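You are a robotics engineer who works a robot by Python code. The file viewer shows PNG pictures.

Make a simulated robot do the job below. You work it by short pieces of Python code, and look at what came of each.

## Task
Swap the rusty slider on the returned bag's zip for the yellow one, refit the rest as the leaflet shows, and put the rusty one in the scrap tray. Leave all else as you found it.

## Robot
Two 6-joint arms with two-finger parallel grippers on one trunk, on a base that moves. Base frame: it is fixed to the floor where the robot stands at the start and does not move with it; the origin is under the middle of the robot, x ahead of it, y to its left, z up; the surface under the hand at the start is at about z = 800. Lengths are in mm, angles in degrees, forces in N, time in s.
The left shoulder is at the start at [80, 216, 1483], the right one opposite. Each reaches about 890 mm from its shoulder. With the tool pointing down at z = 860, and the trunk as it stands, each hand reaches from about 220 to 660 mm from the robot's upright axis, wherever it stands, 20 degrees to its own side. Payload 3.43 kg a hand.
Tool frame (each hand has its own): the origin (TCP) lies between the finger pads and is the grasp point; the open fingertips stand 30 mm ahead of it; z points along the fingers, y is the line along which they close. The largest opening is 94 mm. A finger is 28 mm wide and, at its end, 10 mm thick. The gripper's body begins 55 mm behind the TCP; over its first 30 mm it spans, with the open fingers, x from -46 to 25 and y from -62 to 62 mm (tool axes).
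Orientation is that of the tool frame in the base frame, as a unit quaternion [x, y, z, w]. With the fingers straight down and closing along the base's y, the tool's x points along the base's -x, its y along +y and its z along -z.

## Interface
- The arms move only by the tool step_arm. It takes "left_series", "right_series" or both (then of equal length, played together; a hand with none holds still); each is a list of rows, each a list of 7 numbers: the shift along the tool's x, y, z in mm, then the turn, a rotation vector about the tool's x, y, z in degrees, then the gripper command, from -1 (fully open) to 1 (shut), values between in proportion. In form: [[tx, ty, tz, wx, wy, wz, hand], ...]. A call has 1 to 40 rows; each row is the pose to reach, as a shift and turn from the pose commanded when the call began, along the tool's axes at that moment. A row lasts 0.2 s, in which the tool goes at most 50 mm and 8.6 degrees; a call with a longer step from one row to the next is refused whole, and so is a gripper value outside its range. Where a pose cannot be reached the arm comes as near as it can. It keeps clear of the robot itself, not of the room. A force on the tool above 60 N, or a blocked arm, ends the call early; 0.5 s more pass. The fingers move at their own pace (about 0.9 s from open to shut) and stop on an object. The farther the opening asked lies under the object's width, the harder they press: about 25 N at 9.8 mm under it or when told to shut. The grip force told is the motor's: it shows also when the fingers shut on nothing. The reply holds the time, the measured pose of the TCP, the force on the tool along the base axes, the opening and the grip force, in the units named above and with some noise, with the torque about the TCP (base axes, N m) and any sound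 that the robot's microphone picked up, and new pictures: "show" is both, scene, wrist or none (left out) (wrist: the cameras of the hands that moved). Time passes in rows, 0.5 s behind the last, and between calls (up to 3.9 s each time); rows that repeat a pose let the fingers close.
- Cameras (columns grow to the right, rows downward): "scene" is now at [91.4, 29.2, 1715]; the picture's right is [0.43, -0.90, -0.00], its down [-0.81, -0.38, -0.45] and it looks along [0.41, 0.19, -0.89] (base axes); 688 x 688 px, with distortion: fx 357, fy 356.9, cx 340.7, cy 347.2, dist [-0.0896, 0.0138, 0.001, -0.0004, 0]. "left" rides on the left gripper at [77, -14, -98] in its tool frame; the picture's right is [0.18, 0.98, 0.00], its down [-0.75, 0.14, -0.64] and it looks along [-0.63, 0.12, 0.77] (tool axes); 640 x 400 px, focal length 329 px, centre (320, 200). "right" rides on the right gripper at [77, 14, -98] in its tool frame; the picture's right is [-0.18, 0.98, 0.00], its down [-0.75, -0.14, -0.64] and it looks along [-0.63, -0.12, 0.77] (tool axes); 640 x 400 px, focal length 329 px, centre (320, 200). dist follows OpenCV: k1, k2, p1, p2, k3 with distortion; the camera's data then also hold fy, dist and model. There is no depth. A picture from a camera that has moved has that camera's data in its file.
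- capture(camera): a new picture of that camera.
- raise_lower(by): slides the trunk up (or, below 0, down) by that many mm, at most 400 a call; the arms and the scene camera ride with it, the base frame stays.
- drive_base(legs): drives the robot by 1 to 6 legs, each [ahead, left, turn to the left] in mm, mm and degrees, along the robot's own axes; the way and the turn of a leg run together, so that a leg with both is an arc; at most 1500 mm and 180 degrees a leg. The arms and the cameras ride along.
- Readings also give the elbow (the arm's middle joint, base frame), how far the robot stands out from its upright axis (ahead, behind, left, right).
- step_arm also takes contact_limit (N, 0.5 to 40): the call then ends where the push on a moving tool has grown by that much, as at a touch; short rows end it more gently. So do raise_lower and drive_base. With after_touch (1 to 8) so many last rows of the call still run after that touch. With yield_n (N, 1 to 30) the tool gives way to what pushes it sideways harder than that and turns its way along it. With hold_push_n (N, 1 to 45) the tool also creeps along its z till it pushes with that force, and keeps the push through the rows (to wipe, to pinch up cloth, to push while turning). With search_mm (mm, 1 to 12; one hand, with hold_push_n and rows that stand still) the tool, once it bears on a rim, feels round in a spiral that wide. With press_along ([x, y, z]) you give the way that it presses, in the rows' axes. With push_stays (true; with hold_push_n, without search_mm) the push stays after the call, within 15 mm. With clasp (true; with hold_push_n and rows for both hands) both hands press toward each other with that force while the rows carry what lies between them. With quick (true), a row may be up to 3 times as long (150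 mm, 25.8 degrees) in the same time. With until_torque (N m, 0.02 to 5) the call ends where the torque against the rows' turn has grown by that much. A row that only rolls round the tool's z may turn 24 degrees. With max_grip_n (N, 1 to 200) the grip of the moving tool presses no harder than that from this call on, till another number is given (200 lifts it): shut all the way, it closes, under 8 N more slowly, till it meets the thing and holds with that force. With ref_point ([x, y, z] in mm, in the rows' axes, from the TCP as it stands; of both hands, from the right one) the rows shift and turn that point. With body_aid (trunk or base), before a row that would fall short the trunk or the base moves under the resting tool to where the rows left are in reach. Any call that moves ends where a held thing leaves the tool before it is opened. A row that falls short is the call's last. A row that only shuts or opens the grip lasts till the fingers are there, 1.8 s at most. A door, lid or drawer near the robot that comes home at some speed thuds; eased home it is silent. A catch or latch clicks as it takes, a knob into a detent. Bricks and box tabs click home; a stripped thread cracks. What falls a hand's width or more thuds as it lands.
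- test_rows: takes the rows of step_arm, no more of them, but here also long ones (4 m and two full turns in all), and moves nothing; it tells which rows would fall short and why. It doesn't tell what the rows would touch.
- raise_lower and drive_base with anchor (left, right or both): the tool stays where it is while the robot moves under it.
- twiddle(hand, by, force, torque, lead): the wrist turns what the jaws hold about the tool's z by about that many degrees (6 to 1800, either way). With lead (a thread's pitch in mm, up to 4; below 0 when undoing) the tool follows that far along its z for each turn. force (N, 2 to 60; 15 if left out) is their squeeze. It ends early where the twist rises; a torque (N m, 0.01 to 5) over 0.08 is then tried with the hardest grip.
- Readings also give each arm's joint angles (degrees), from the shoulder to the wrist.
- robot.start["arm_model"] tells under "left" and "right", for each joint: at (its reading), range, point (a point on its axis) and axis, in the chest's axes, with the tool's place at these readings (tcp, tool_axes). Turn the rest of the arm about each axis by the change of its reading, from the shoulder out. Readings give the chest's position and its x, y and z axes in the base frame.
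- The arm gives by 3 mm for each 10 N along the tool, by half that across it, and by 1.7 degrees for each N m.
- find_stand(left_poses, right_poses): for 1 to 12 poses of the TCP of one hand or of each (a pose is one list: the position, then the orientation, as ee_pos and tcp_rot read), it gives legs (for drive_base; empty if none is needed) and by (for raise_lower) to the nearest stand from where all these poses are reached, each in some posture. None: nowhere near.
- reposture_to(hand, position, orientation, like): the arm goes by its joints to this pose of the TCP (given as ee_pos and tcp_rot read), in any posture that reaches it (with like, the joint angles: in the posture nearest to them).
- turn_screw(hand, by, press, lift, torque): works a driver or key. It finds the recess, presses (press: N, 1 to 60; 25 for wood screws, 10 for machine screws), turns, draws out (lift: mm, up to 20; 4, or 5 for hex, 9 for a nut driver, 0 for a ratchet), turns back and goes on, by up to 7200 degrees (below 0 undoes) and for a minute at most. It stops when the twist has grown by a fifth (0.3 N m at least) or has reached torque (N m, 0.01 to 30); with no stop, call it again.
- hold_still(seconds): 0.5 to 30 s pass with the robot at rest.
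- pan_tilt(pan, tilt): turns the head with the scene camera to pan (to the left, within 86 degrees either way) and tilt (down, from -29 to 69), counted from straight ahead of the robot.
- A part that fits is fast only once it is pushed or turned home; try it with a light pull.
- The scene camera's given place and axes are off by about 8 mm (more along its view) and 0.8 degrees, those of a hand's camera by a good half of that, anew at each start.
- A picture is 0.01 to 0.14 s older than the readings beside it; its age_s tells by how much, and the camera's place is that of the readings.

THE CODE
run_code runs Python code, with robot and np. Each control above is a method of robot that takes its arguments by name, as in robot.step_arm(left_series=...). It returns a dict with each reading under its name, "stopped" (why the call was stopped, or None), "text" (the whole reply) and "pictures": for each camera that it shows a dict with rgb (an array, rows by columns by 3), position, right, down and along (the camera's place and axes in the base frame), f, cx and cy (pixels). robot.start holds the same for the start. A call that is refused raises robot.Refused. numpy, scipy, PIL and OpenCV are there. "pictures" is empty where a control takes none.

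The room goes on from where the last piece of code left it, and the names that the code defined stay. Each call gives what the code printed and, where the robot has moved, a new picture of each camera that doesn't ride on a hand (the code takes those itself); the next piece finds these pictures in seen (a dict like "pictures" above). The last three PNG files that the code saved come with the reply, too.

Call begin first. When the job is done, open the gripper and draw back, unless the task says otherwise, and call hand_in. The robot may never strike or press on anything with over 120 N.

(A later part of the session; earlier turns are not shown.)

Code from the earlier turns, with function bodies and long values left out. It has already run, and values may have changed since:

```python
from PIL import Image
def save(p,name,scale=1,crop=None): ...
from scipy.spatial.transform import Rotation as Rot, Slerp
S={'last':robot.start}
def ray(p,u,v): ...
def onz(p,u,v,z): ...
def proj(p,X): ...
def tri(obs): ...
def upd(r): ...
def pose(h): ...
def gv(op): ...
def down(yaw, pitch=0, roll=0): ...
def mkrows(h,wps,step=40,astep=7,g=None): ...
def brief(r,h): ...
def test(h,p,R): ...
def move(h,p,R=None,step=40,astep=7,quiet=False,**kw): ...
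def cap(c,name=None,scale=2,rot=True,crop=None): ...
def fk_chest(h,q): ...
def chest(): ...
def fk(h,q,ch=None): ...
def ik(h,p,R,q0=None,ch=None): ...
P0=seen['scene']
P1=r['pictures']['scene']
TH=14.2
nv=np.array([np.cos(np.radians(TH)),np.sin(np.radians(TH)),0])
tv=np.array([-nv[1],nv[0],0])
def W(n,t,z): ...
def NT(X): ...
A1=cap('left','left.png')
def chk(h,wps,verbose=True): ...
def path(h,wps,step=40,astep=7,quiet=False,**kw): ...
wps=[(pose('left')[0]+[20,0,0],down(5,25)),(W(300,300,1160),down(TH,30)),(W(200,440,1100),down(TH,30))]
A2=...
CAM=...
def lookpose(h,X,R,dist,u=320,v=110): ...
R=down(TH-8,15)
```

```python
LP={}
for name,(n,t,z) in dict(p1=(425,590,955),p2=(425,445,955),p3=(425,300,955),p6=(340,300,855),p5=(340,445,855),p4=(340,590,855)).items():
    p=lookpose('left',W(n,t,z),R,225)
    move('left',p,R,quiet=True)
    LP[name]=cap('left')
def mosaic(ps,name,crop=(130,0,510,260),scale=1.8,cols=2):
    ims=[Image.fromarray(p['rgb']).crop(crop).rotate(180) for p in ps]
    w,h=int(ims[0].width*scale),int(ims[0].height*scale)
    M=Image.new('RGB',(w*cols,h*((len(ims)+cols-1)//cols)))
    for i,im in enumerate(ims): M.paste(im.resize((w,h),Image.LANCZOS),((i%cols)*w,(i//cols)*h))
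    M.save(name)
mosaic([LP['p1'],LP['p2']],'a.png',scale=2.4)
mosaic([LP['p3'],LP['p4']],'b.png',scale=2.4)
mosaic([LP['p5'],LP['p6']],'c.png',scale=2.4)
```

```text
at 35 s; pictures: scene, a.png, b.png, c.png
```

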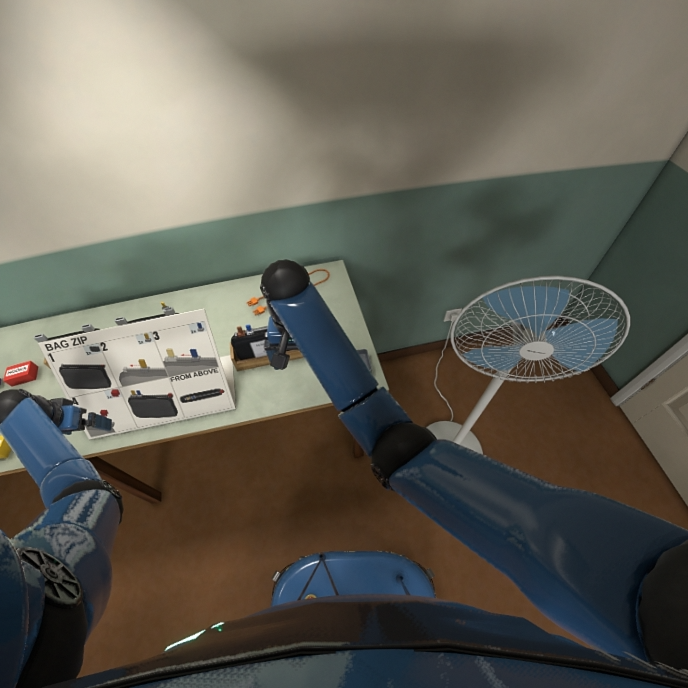

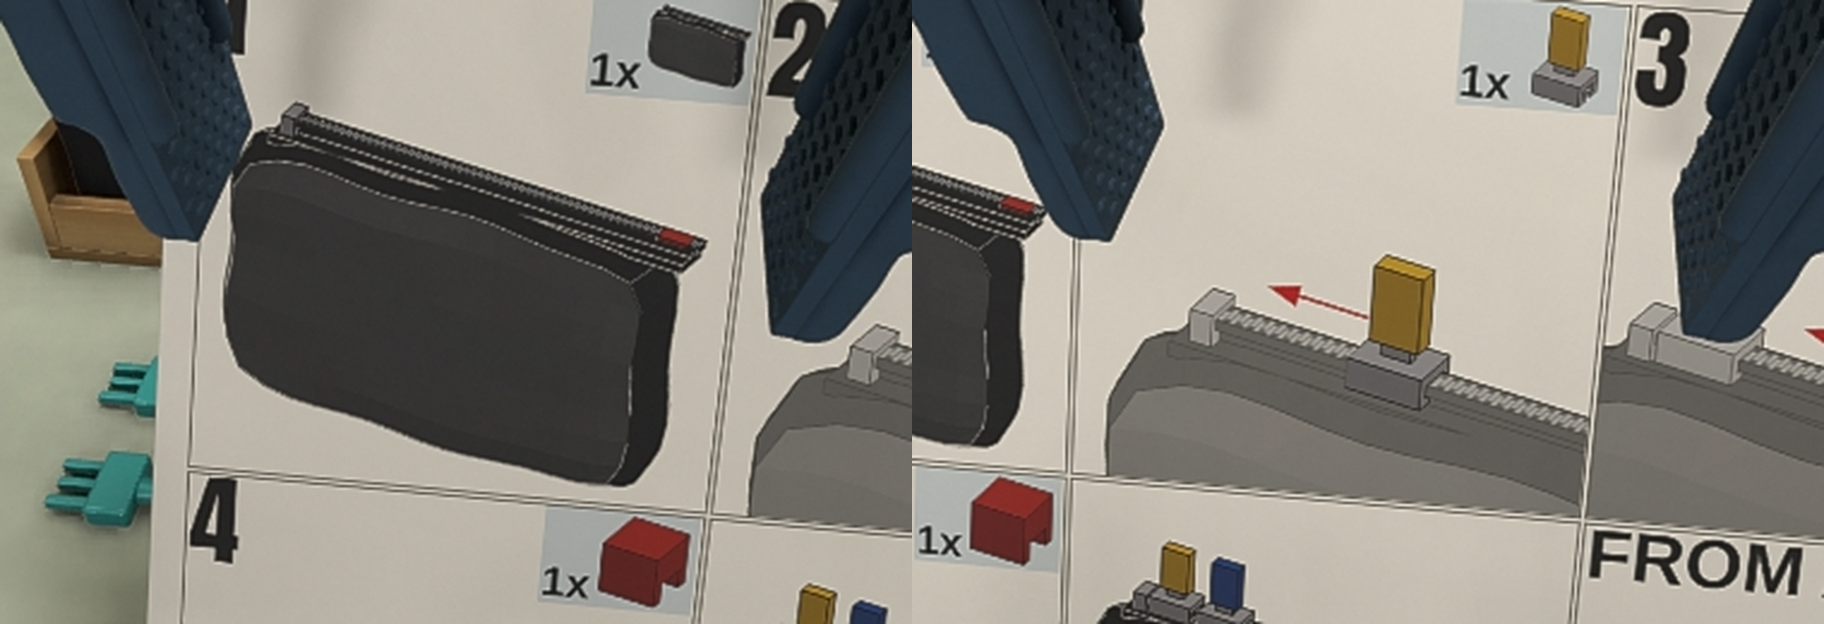

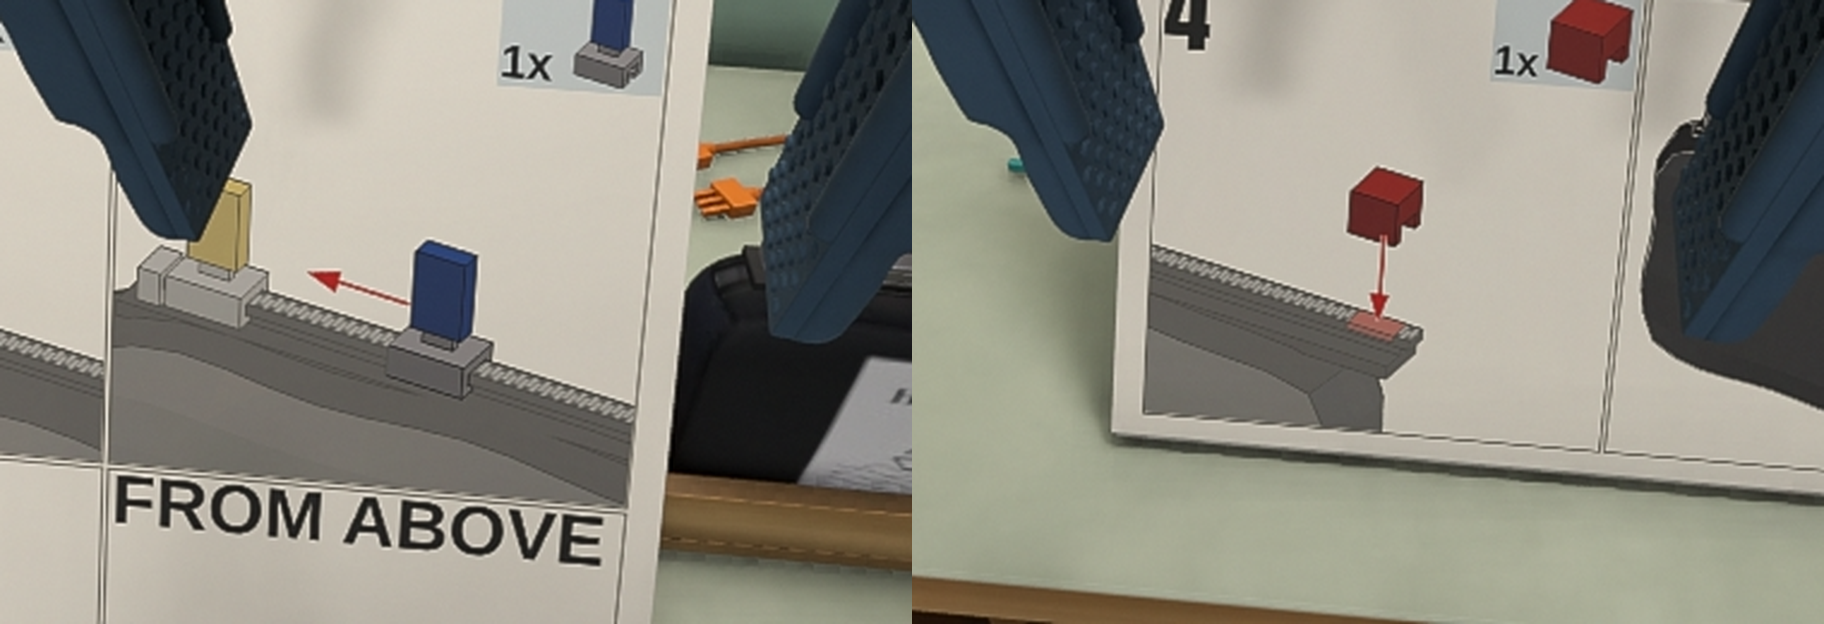

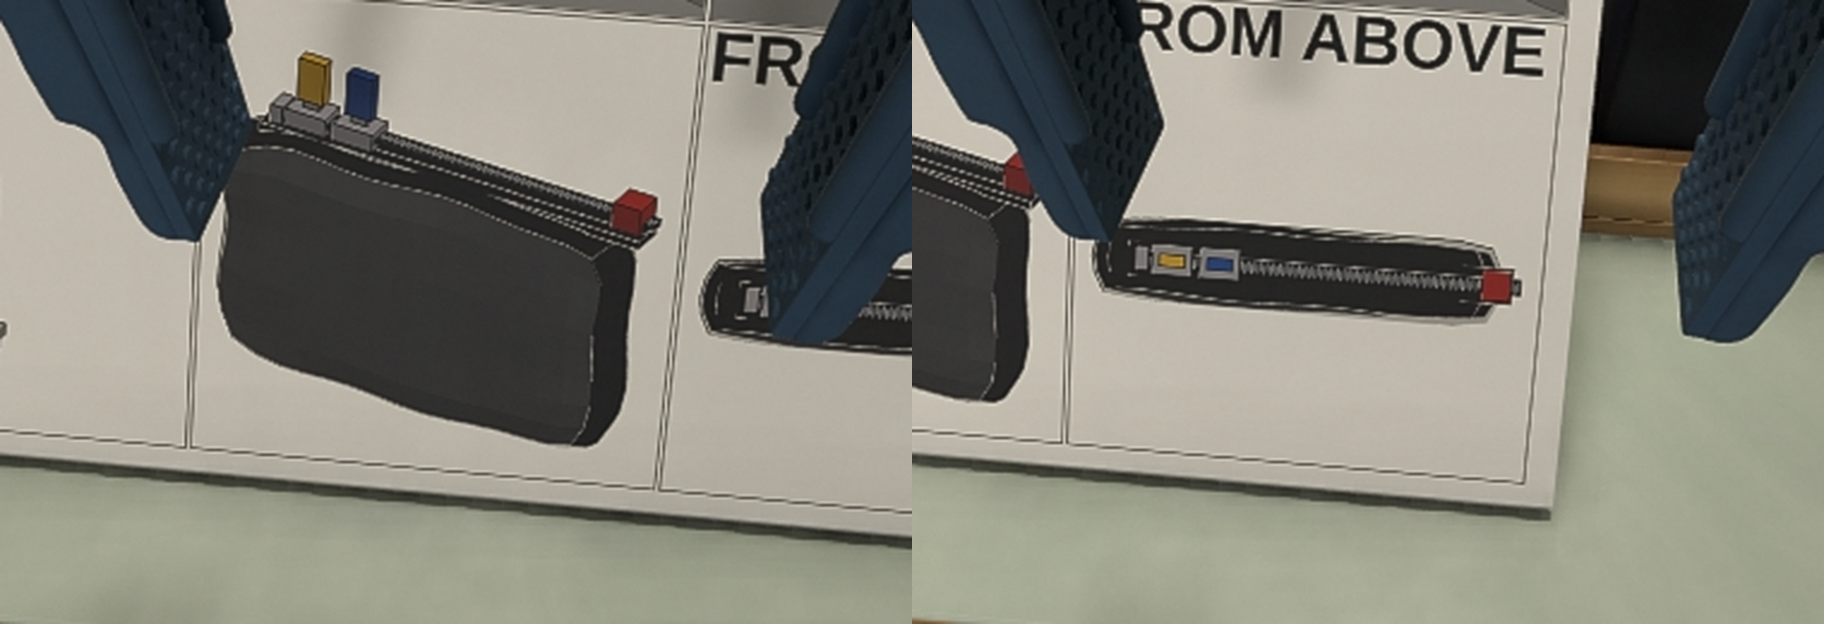

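```python
print('legs',NT(onz(P1,358,456,0)),NT(onz(P1,160,500,0)))
print('base front',onz(P1,353,551,300),onz(P1,353,551,150))
wps=[(W(230,560,1060),down(TH,25)),(np.array([110,280,1120]),down(0,30))]
if chk('left',wps)<1: path('left',wps)
wps=[(pose('right')[0],down(0,20)),(np.array([130,-150,1120]),down(0,30))]
if chk('right',wps)<1: path('right',wps)
print(S['last']['stands out'],S['last']['robot x, y, heading'])
```

```text
legs [ 330.84 -171.09    0.  ] [343.65 784.99   0.  ]
base front [-81.95 -43.85 300.  ] [-69.75 -48.49 150.  ]
rows 13 worst 0 qend [  15.34   -9.44    0.    140.07    7.81 -101.45  -11.89] min [  15.34   -9.44    0.     72.76    7.81 -101.94  -46.05] max [ 57.77  24.79   0.   140.07  17.24 -85.25 -11.89]
left t 38.1 pos [ 108.7  278.8 1118.9] F [-0.6, -0.4, -0.2] T [-0.01, 0.02, 0.0] op 94.2 gf 0.0 stop None
  > left joints allow a turn about the tool's z of: [160.0, -180.0]
rows 10 worst 0 qend [ -14.3    -6.39    0.    137.02   -7.27 -101.33   11.11] min [ -39.62   -6.39    0.     83.4   -13.52 -111.43   11.11] max [ -14.3    33.49    0.    137.02   -4.17 -101.33   34.97]
right t 40.7 pos [ 125.7 -150.7 1121.4] F [-0.4, 0.1, -0.2] T [0.0, -0.01, 0.01] op 94.2 gf 0.0 stop None
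  > right joints allow a turn about the tool's z of: [160.0, -180.0]
[458.0, 364.0, 340.0, 304.0] [-308.6, 0.4, 0.2]
at 41 s; pictures: scene
```

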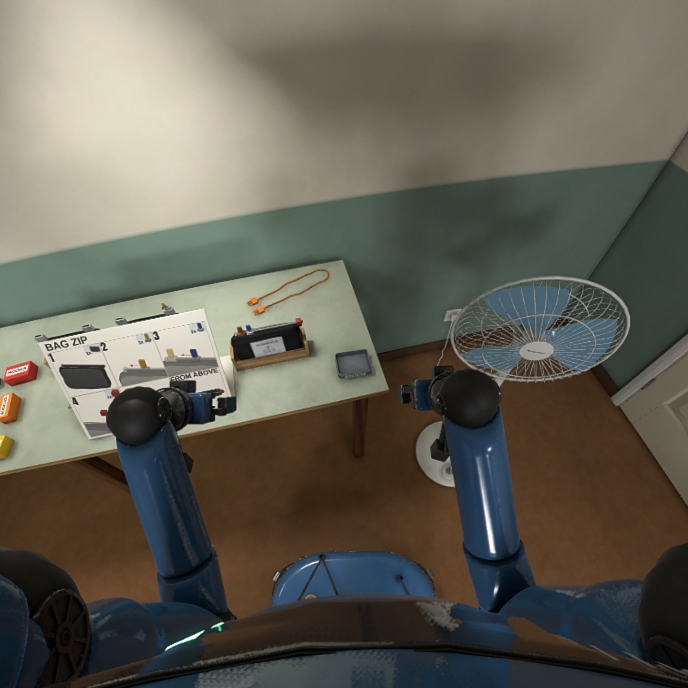

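```python
X,e=tri([(P0,581,474),(P1,539,350)]);print('fan hub',NT(X),e)
X,e=tri([(P0,476,445),(P1,451,335)]);print('fan edge',NT(X),e)
tgt=W(-60,110,0); cur=np.array([-307,1.5,0])
print(tgt-cur)
r=upd(robot.drive_base(legs=[[0,0,14.0],[float((tgt-cur)@nv),float((tgt-cur)@tv),0]],contact_limit=10))
print(r['text'])
```

```text
fan hub [ 162.79 -547.73 1015.14] [array([ 1.1, -0.2]), array([-0.8,  0.3])]
fan edge [ 290.89 -380.99  967.13] [array([-0.9,  0.1]), array([ 0.7, -0.2])]
[221.85  90.42   0.  ]
clock: 48.3
left_ee_pos: [255.2, 462.9, 1119.2]
left_tcp_rot: [-0.117, 0.959, 0.032, 0.256]
left_force: [-0.1, 0.6, -1.1]
left_wrist_torque: [-0.01, -0.01, 0.03]
left_opening: 94.2
left_gripper_force: 0.0
left_joint angles: [15.0, -9.5, 0.0, 140.2, 7.6, -101.5, -11.8]
left_elbow: [-75.0, 308.0, 1116.8]
right_ee_pos: [374.2, 49.7, 1121.2]
right_tcp_rot: [-0.119, 0.959, 0.032, 0.256]
right_force: [0.8, -0.3, -0.6]
right_wrist_torque: [-0.01, -0.01, -0.01]
right_opening: 94.2
right_gripper_force: 0.0
right_joint angles: [-14.6, -7.0, 0.0, 138.0, -7.5, -101.8, 11.2]
right_elbow: [43.6, -103.5, 1115.7]
trunk travel left (down, up): [-814.0, 26.0]
robot x, y, heading: [-81.4, 89.3, 14.0]
stands out: [458.0, 382.0, 370.0, 348.0]
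chest position: [-80.2, 90.4, 1482.3]
chest axes: [[0.9696, 0.2447, -0.0003], [-0.2447, 0.9696, 0.0002], [0.0004, -0.0001, 1.0]]
head pan, tilt: [-0.1, 55.0]
at 48 s; pictures: scene
```

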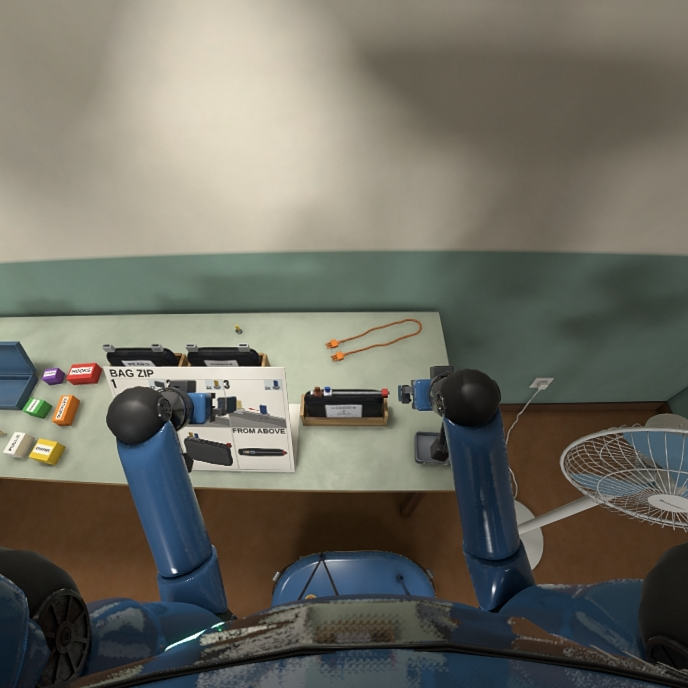

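```python
R=down(TH+8,15)
B={}
for name,(n,t,z,d) in dict(mid=(495,90,890,290),red=(495,5,890,190),sl=(495,150,895,205)).items():
    p=lookpose('right',W(n,t,z),R,d,v=100)
    print(NT(p))
    if chk('right',[(p,R)])<1:
        move('right',p,R,quiet=True)
        B[name]=cap('right',name+'.png',scale=3.5,crop=(120,0,520,250))
```

```text
[ 417.73   85.95 1044.19]
rows 4 worst 0 qend [ -28.74    8.47    0.    108.82   -5.4  -103.16   18.82] min [ -28.74   -3.47    0.    108.82   -7.88 -103.71   13.72] max [ -19.26    8.47    0.    131.68   -5.4  -103.     18.82]
[479.1    2.35 965.25]
rows 4 worst 0 qend [-14.38   9.74   0.    92.57  -1.64 -87.41   6.21] min [-25.13   8.49   0.    92.57  -4.61 -98.85   6.21] max [-14.38   9.74   0.   104.68  -1.64 -87.41  15.81]
[469.9  147.14 982.09]
rows 4 worst 0 qend [-32.02  17.88   0.    84.25  -6.02 -88.41  23.43] min [-32.02  10.66   0.    84.25  -6.02 -88.52  10.94] max [-19.13  17.88   0.    92.4   -2.41 -88.1   23.43]
right t 52.3 pos [438.2 210.8 980.7] F [-0.2, 1.2, 1.0] T [-0.07, -0.01, -0.06] op 94.2 gf 0.1 stop stopped in row 4 (right hand): the force on the tool passed its limit at 67 N (the readings are from after the stop); the commanded pose is now the measured one
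  > right joints allow a turn about the tool's z of: [150.0, -190.0]
  > stops so far: 1, the hardest at 67 N
  > stopped in row 4 (right hand): the force on the tool passed its limit at 67 N (the readings are from after the stop); the commanded pose is now the measured one
at 52 s; hardest force stop 67 N; pictures: scene, mid.png, red.png, sl.png
```

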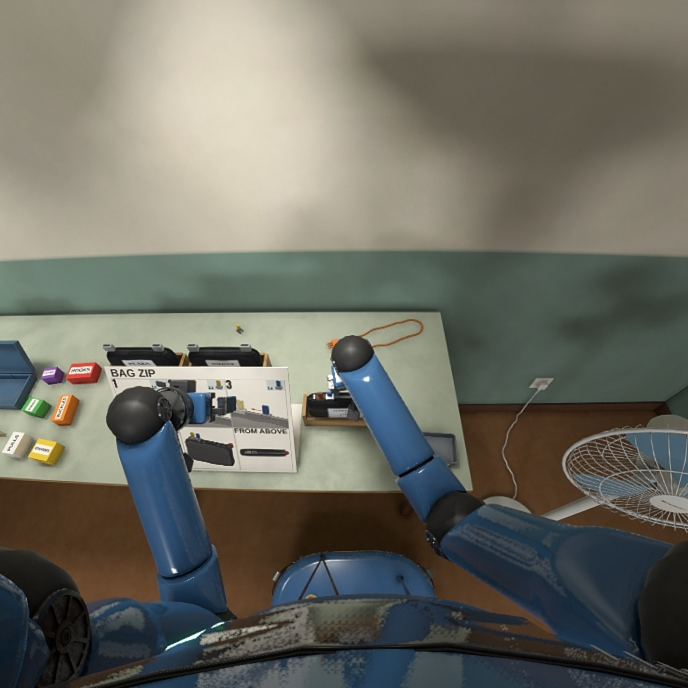

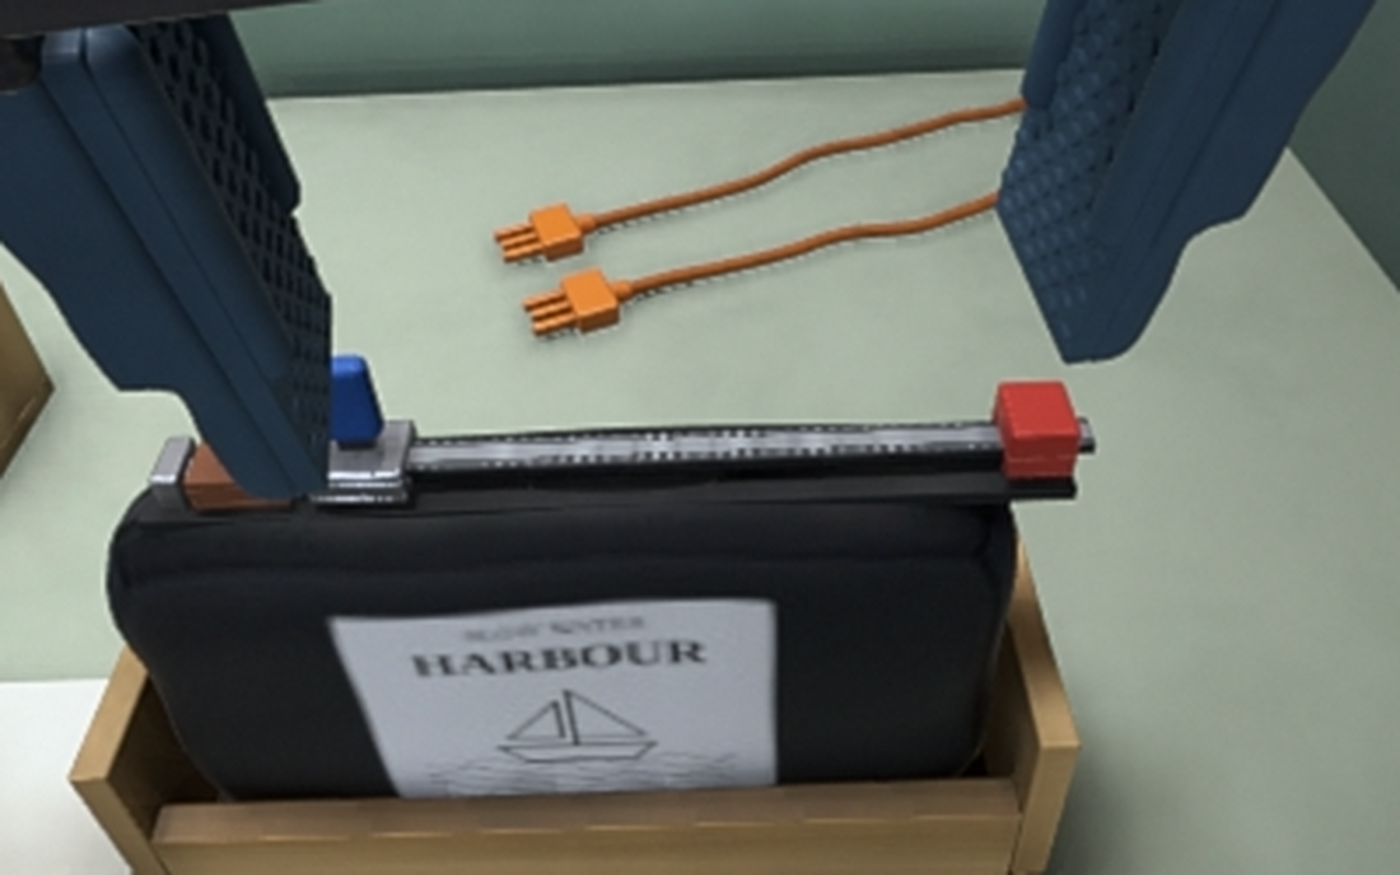

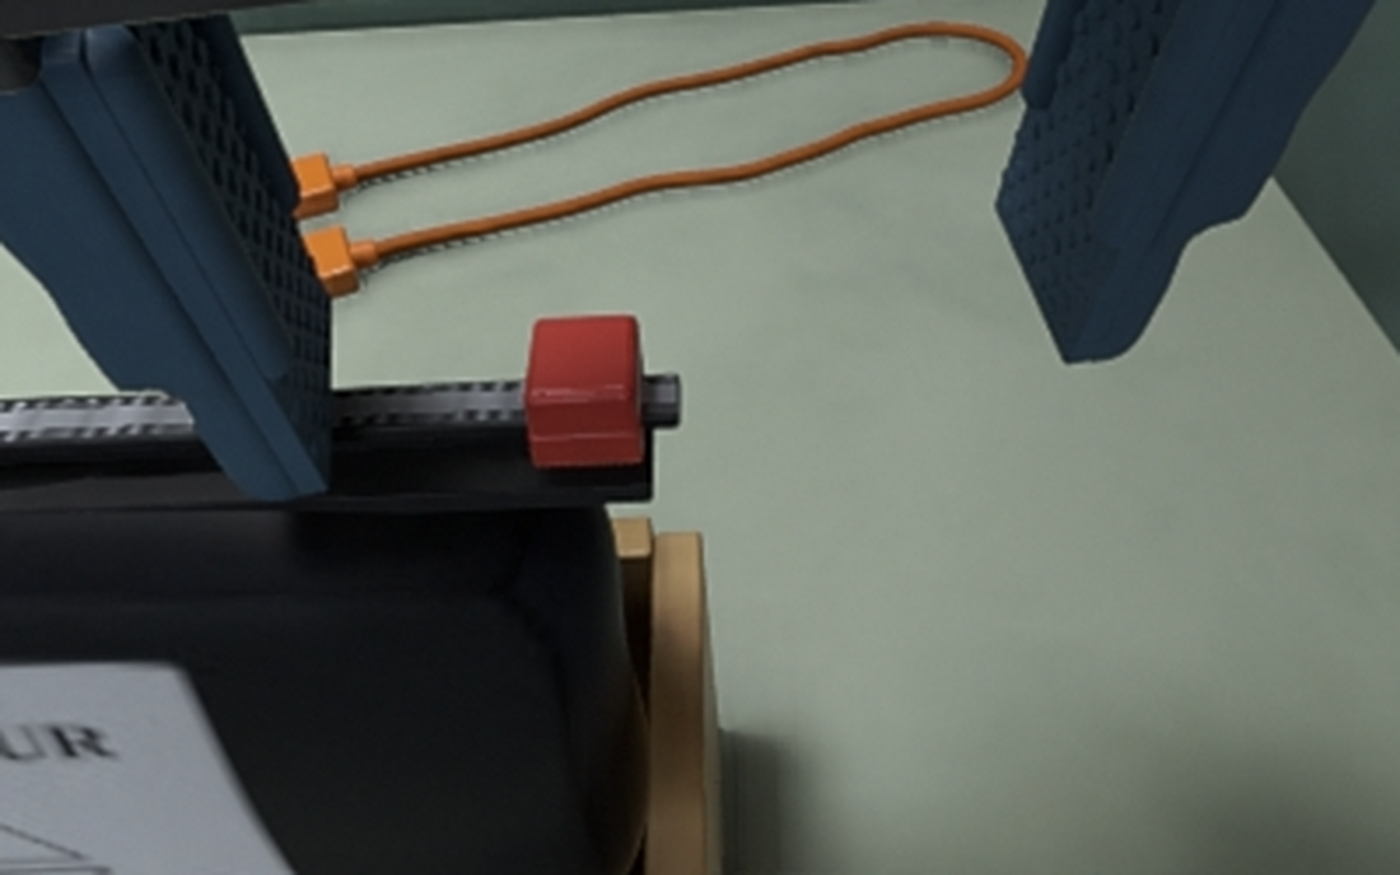

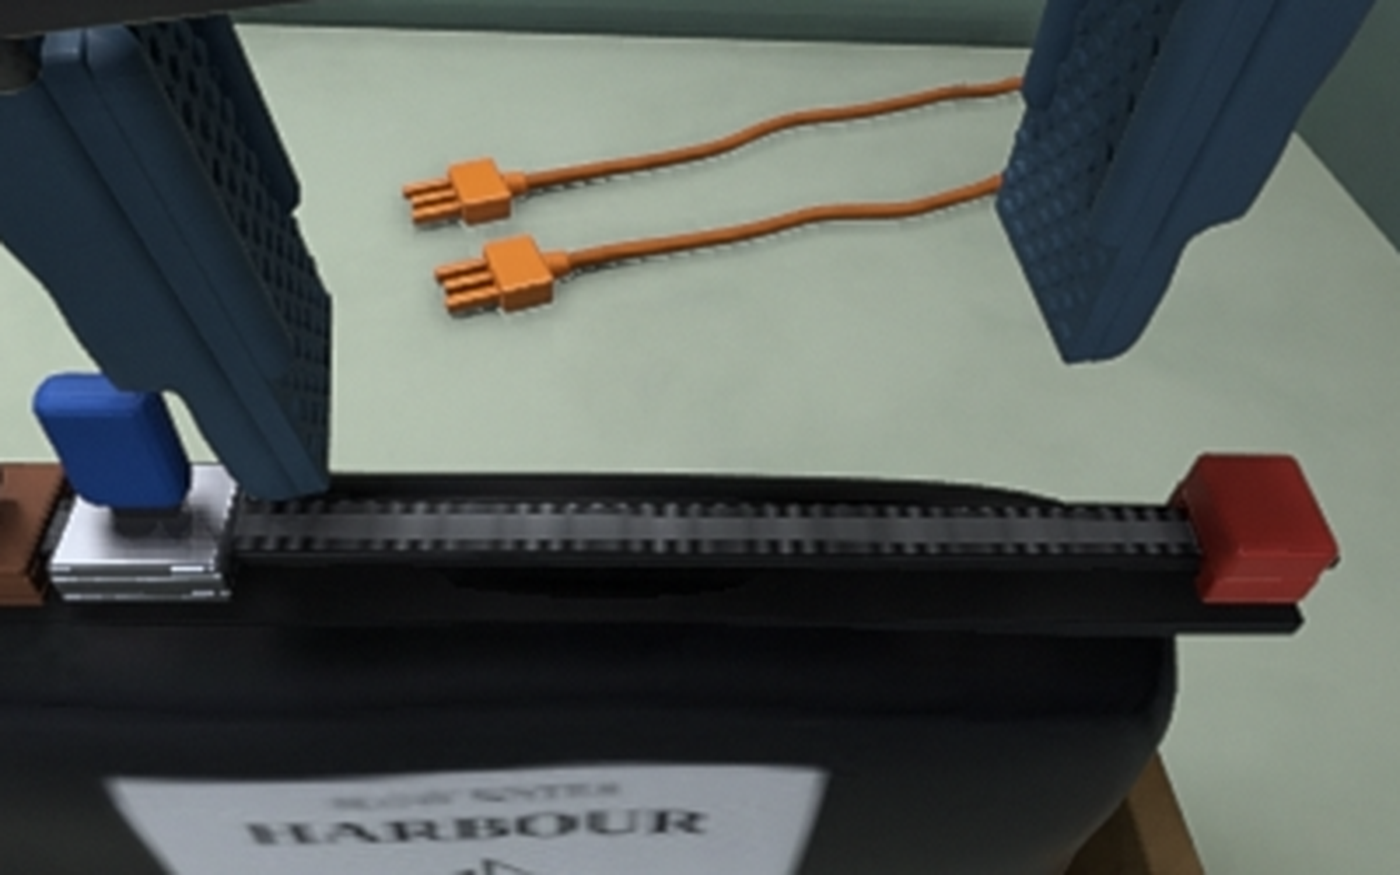

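```python
print(S['last']['text'])
def px(x,y,scale=3.5,crop=(120,0,520,250)):
    # pixel in rotated, scaled crop -> original pixel
    return crop[2]-x/scale-0.5, crop[3]-y/scale-0.5
for name,pts in dict(redTLfront=[('mid',1003,428),('red',527,398),('sl',1232,558)],redTRback=[('mid',1064,382),('red',635,318),('sl',1293,456)],
                     railEnd=[('mid',1094,435),('red',680,400)],bluetop=[('mid',360,360),('sl',150,385)],plug=[('mid',562,207),('sl',490,160)]).items():
    X,e=tri([(B[k],*px(x,y)) for k,x,y in pts]);print(name,NT(X),e)
sc=cap('scene','s.png',scale=5,crop=(240,310,460,480))
l=cap('left','left.png')
```

```text
clock: 52.3
left_ee_pos: [255.9, 472.7, 1116.6]
left_tcp_rot: [-0.117, 0.959, 0.027, 0.255]
left_force: [0.0, 1.2, -0.3]
left_wrist_torque: [-0.08, -0.07, -0.01]
left_opening: 94.2
left_gripper_force: 0.2
left_joint angles: [15.0, -9.5, 0.0, 140.2, 7.6, -101.6, -11.8]
left_elbow: [-75.3, 306.7, 1118.5]
right_ee_pos: [438.2, 210.8, 980.7]
right_tcp_rot: [-0.182, 0.974, -0.028, 0.133]
right_force: [-0.2, 1.2, 1.0]
right_wrist_torque: [-0.07, -0.01, -0.06]
right_opening: 94.2
right_gripper_force: 0.1
right_joint angles: [-27.8, 15.2, 0.0, 88.2, -10.1, -91.5, 19.5]
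right_elbow: [149.3, -10.5, 1144.7]
right joints allow a turn about the tool's z of: [150.0, -190.0]
trunk travel left (down, up): [-815.0, 25.0]
robot x, y, heading: [-77.2, 95.1, 13.9]
stands out: [563.0, 382.0, 370.0, 349.0]
chest position: [-80.4, 107.2, 1482.0]
chest axes: [[0.97, 0.2429, -0.0029], [-0.2429, 0.97, -0.0094], [0.0006, 0.0099, 1.0]]
head pan, tilt: [-0.1, 55.0]
stops so far: 1, the hardest at 67 N
stopped in row 4 (right hand): the force on the tool passed its limit at 67 N (the readings are from after the stop); the commanded pose is now the measured one
redTLfront [470.74  29.23 940.76] [array([-3.4, -6.6]), array([ 4.4, -6.8]), array([ 2.3, 17.1])]
redTRback [482.25  15.24 942.69] [array([-1.7, -4.1]), array([ 1.8, -4.8]), array([ 1. , 10.7])]
railEnd [480.27   9.47 932.75] [array([ 0.1, -0.2]), array([-0. ,  0.4])]
bluetop [ 405.3   122.54 1032.81] [array([-3.8, -8.3]), array([12.2, 30.8])]
plug [743.51 148.1  805.9 ] [array([0.6, 0.3]), array([-0.7, -0.4])]
at 52 s; pictures: s.png, left.png
```

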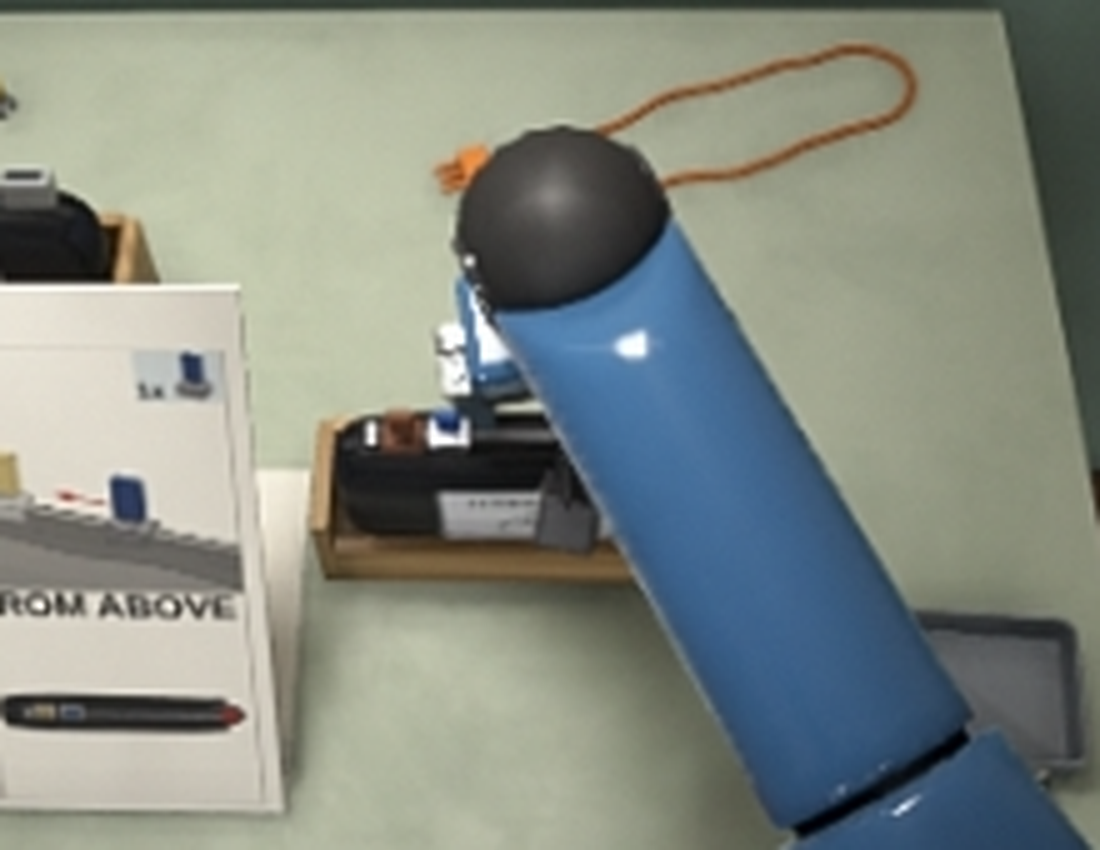

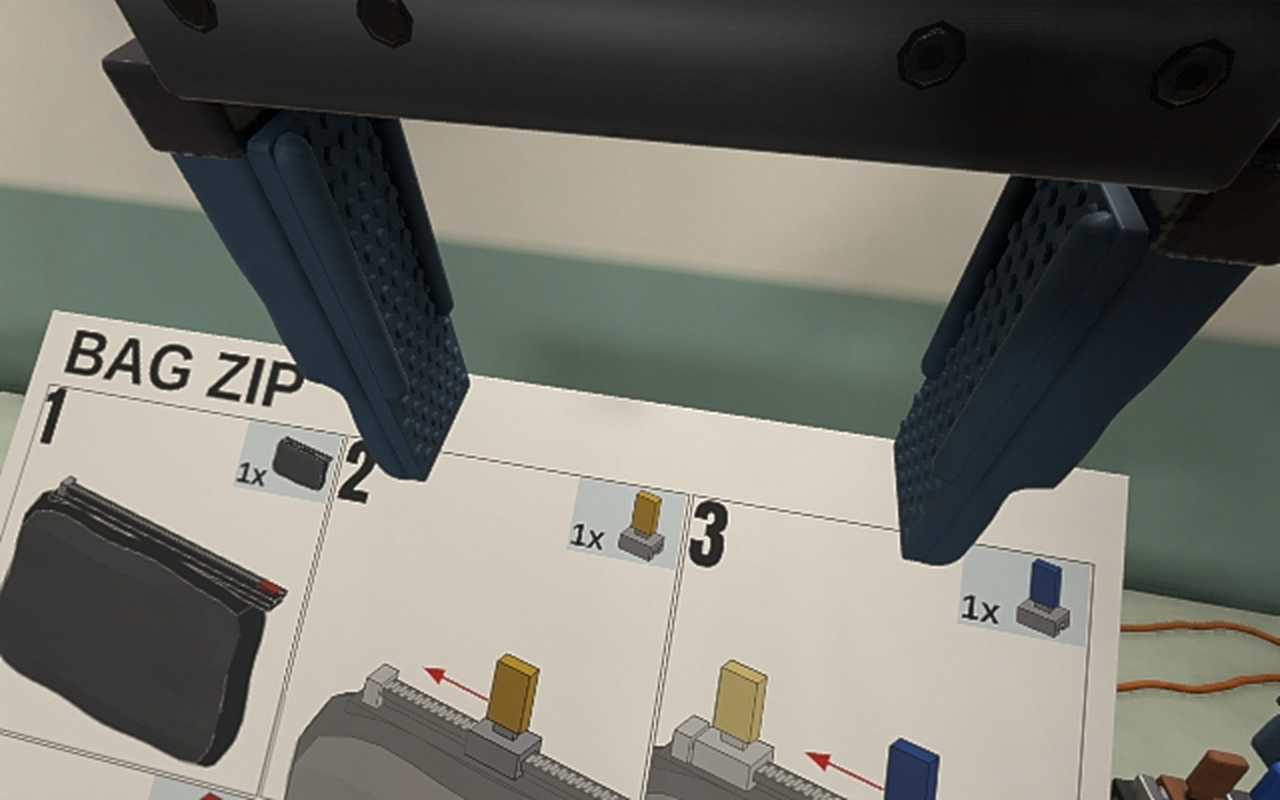

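```python
r=upd(robot.hold_still(seconds=2)); print(r['chest position'],r['chest axes'],r['robot x, y, heading'],r['right_ee_pos'],r['right_force'])
p,Rr=pose('right')
path('right',[(p+W(0,-8,8),None),(W(425,90,1075),down(TH+8,15))],step=15,contact_limit=5)
r=upd(robot.hold_still(seconds=1)); print(r['chest position'],r['chest axes'],r['robot x, y, heading'])
B['m2']=cap('right','m2.png',scale=3.5,crop=(120,0,520,250))
```

```text
[-80.7, 91.0, 1482.4] [[0.9712, 0.2382, -0.0003], [-0.2382, 0.9712, -0.0004], [0.0002, 0.0005, 1.0]] [-80.4, 87.6, 13.7] [439.1, 197.6, 982.7] [0.1, -0.4, 0.5]
right t 59.2 pos [ 391.1  192.1 1076.9] F [-0.2, -0.4, -0.5] T [-0.03, 0.0, 0.03] op 94.2 gf 0.1 stop None
  > right joints allow a turn about the tool's z of: [150.0, -190.0]
  > stops so far: 1, the hardest at 67 N
[-80.7, 90.6, 1482.4] [[0.9712, 0.2383, -0.0002], [-0.2383, 0.9712, -0.0001], [0.0002, 0.0001, 1.0]] [-80.4, 87.6, 13.7]
at 60 s; pictures: scene, m2.png
```

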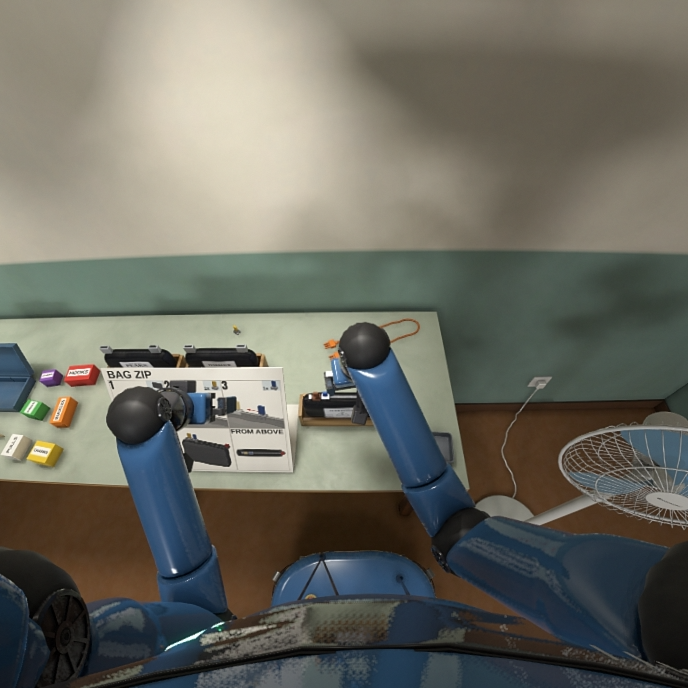

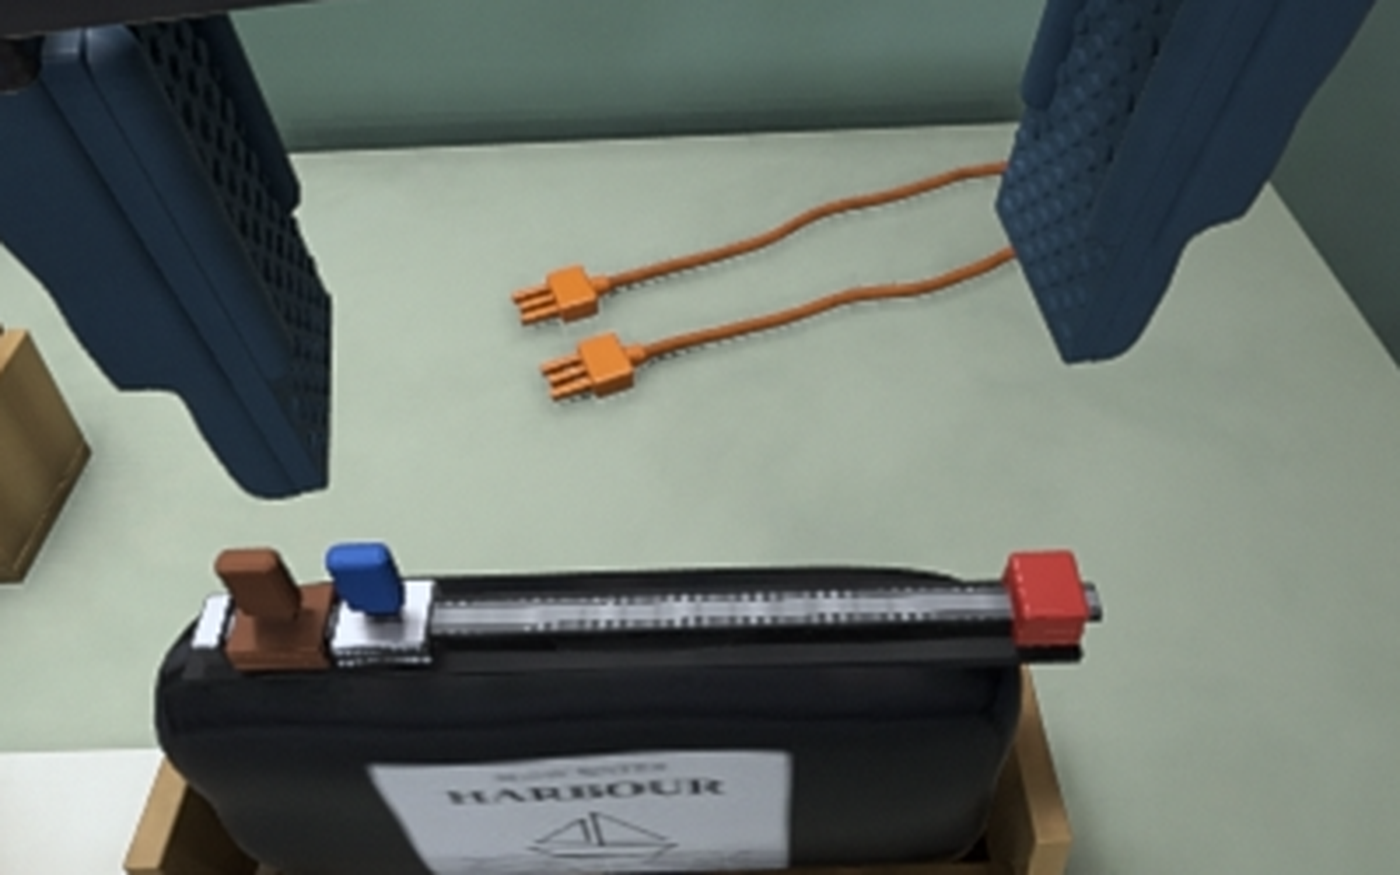

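```python
def settle(t=1.0): return upd(robot.hold_still(seconds=t))
R=down(TH+8,15)
move('right',W(440,10,1030),R,step=25,quiet=True); settle()
B['r2']=cap('right','r2.png',scale=3.5,crop=(120,0,520,250))
wps=[(W(470,-70,1040),down(TH+98,15))]
if chk('right',wps)<1:
    path('right',wps,step=25); settle()
    B['e1']=cap('right','e1.png',scale=3.5,crop=(120,0,520,250))
    print(NT(S['last']['right_elbow']))
```

```text
rows 13 worst 0 qend [   1.31   18.14    0.     94.37   16.26 -114.23  -93.24] min [ -15.25    6.49    0.     94.37    0.16 -114.23  -93.24] max [   1.31   18.14    0.    108.62   16.31 -100.11   -0.26]
right t 65.6 pos [ 472.2   44.1 1037.8] F [-0.3, 0.6, 0.1] T [-0.01, 0.0, 0.01] op 94.2 gf 0.0 stop None
  > right joints allow a turn about the tool's z of: [260.0, -70.0]
  > stops so far: 1, the hardest at 67 N
[ 168.11 -114.64 1150.4 ]
at 67 s; pictures: scene, r2.png, e1.png
```

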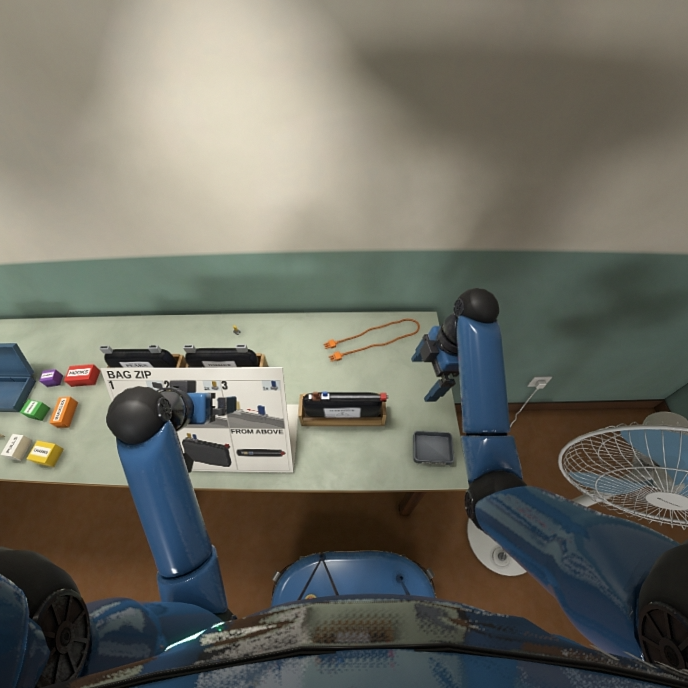

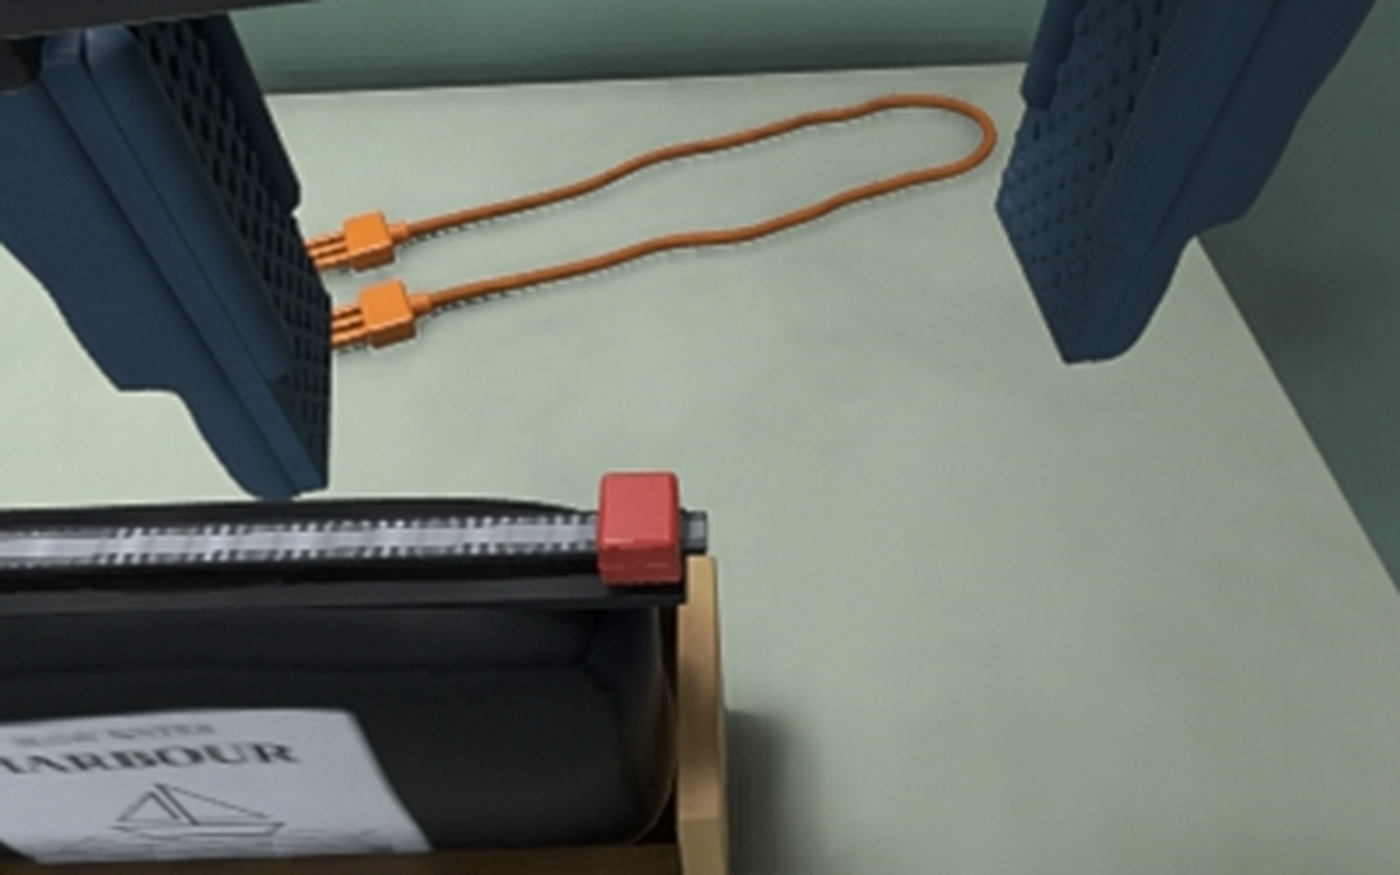

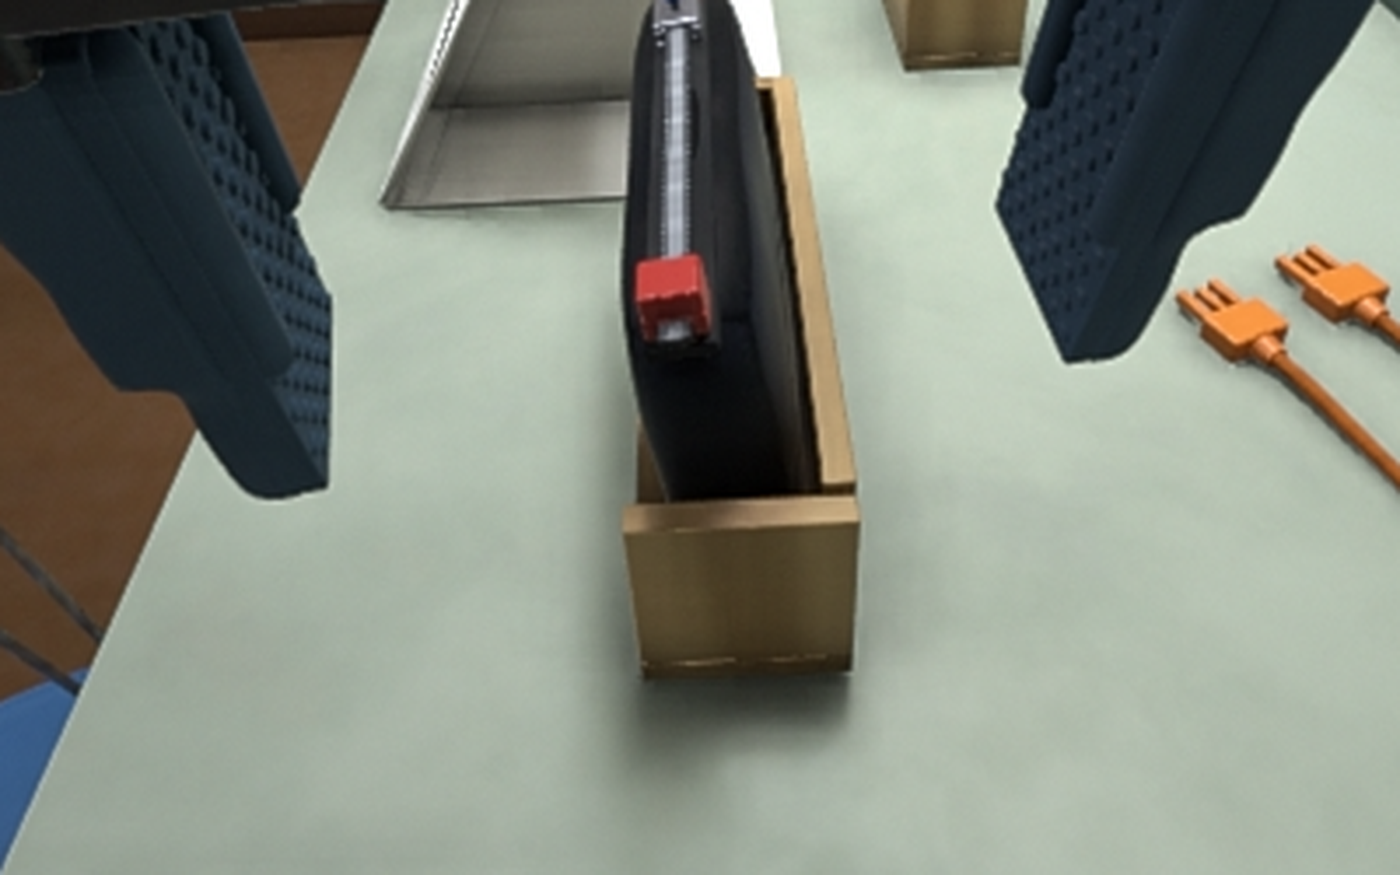

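```python
def T(pts,name=''):
    X,e=tri([(B[k],*px(x,y)) for k,x,y in pts]);print(name,NT(X),e); return NT(X)
T([('m2',1097,602),('r2',706,532),('e1',675,337)],'railend')
T([('m2',1088,608),('r2',680,545),('e1',637,297)],'red top front right')
T([('m2',1073,551),('r2',676,474),('e1',707,290)],'red top back right')
T([('m2',1008,555),('r2',603,475),('e1',700,255)],'red top back left')
T([('mid',1080,743),('r2',723,815),('e1',624,532)],'rack FR top')
T([('mid',562,207),('m2',580,266),('r2',380,213),('e1',1385,283)],'plug')
wps=[(W(465,-45,965),down(TH+98,30))]
if chk('right',wps)<1:
    path('right',wps,step=25); settle()
    B['e2']=cap('right','e2.png',scale=3.5,crop=(120,0,520,250))
```

```text
railend [464.51  11.81 938.61] [array([-2.5, -1.5]), array([2.2, 0.2]), array([-1.3,  0.3])]
red top front right [457.09  16.51 946.58] [array([-3.6, -2.8]), array([3.3, 1.4]), array([-1.7,  0.2])]
red top back right [471.38  16.34 946.8 ] [array([-1.8, -1.2]), array([2.2, 1.3]), array([-0.4, -0.5])]
red top back left [471.16  29.15 946.84] [array([-2.7, -1.3]), array([ 2.6, -0. ]), array([-1.3,  0.2])]
rack FR top [447.89  11.99 873.28] [array([-2.3, -0.6]), array([ 1.8, -1. ]), array([-1.3,  0.4])]
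plug [727.42 144.21 817.31] [array([-0.5,  0.1]), array([-1., -1.]), array([2.1, 0.2]), array([-1.1,  0.1])]
rows 3 worst 0 qend [   4.27   16.6     0.     79.3    29.85 -101.44  -98.07] min [   2.58   16.55    0.     79.3    20.87 -109.9   -98.07] max [   4.27   16.99    0.     90.21   29.85 -101.44  -94.17]
right t 67.9 pos [462.7  72.3 966.4] F [-0.2, -0.1, -0.2] T [-0.01, 0.0, -0.02] op 94.2 gf 0.0 stop None
  > right joints allow a turn about the tool's z of: [270.0, -70.0]
  > stops so far: 1, the hardest at 67 N
at 69 s; pictures: scene, e2.png
```

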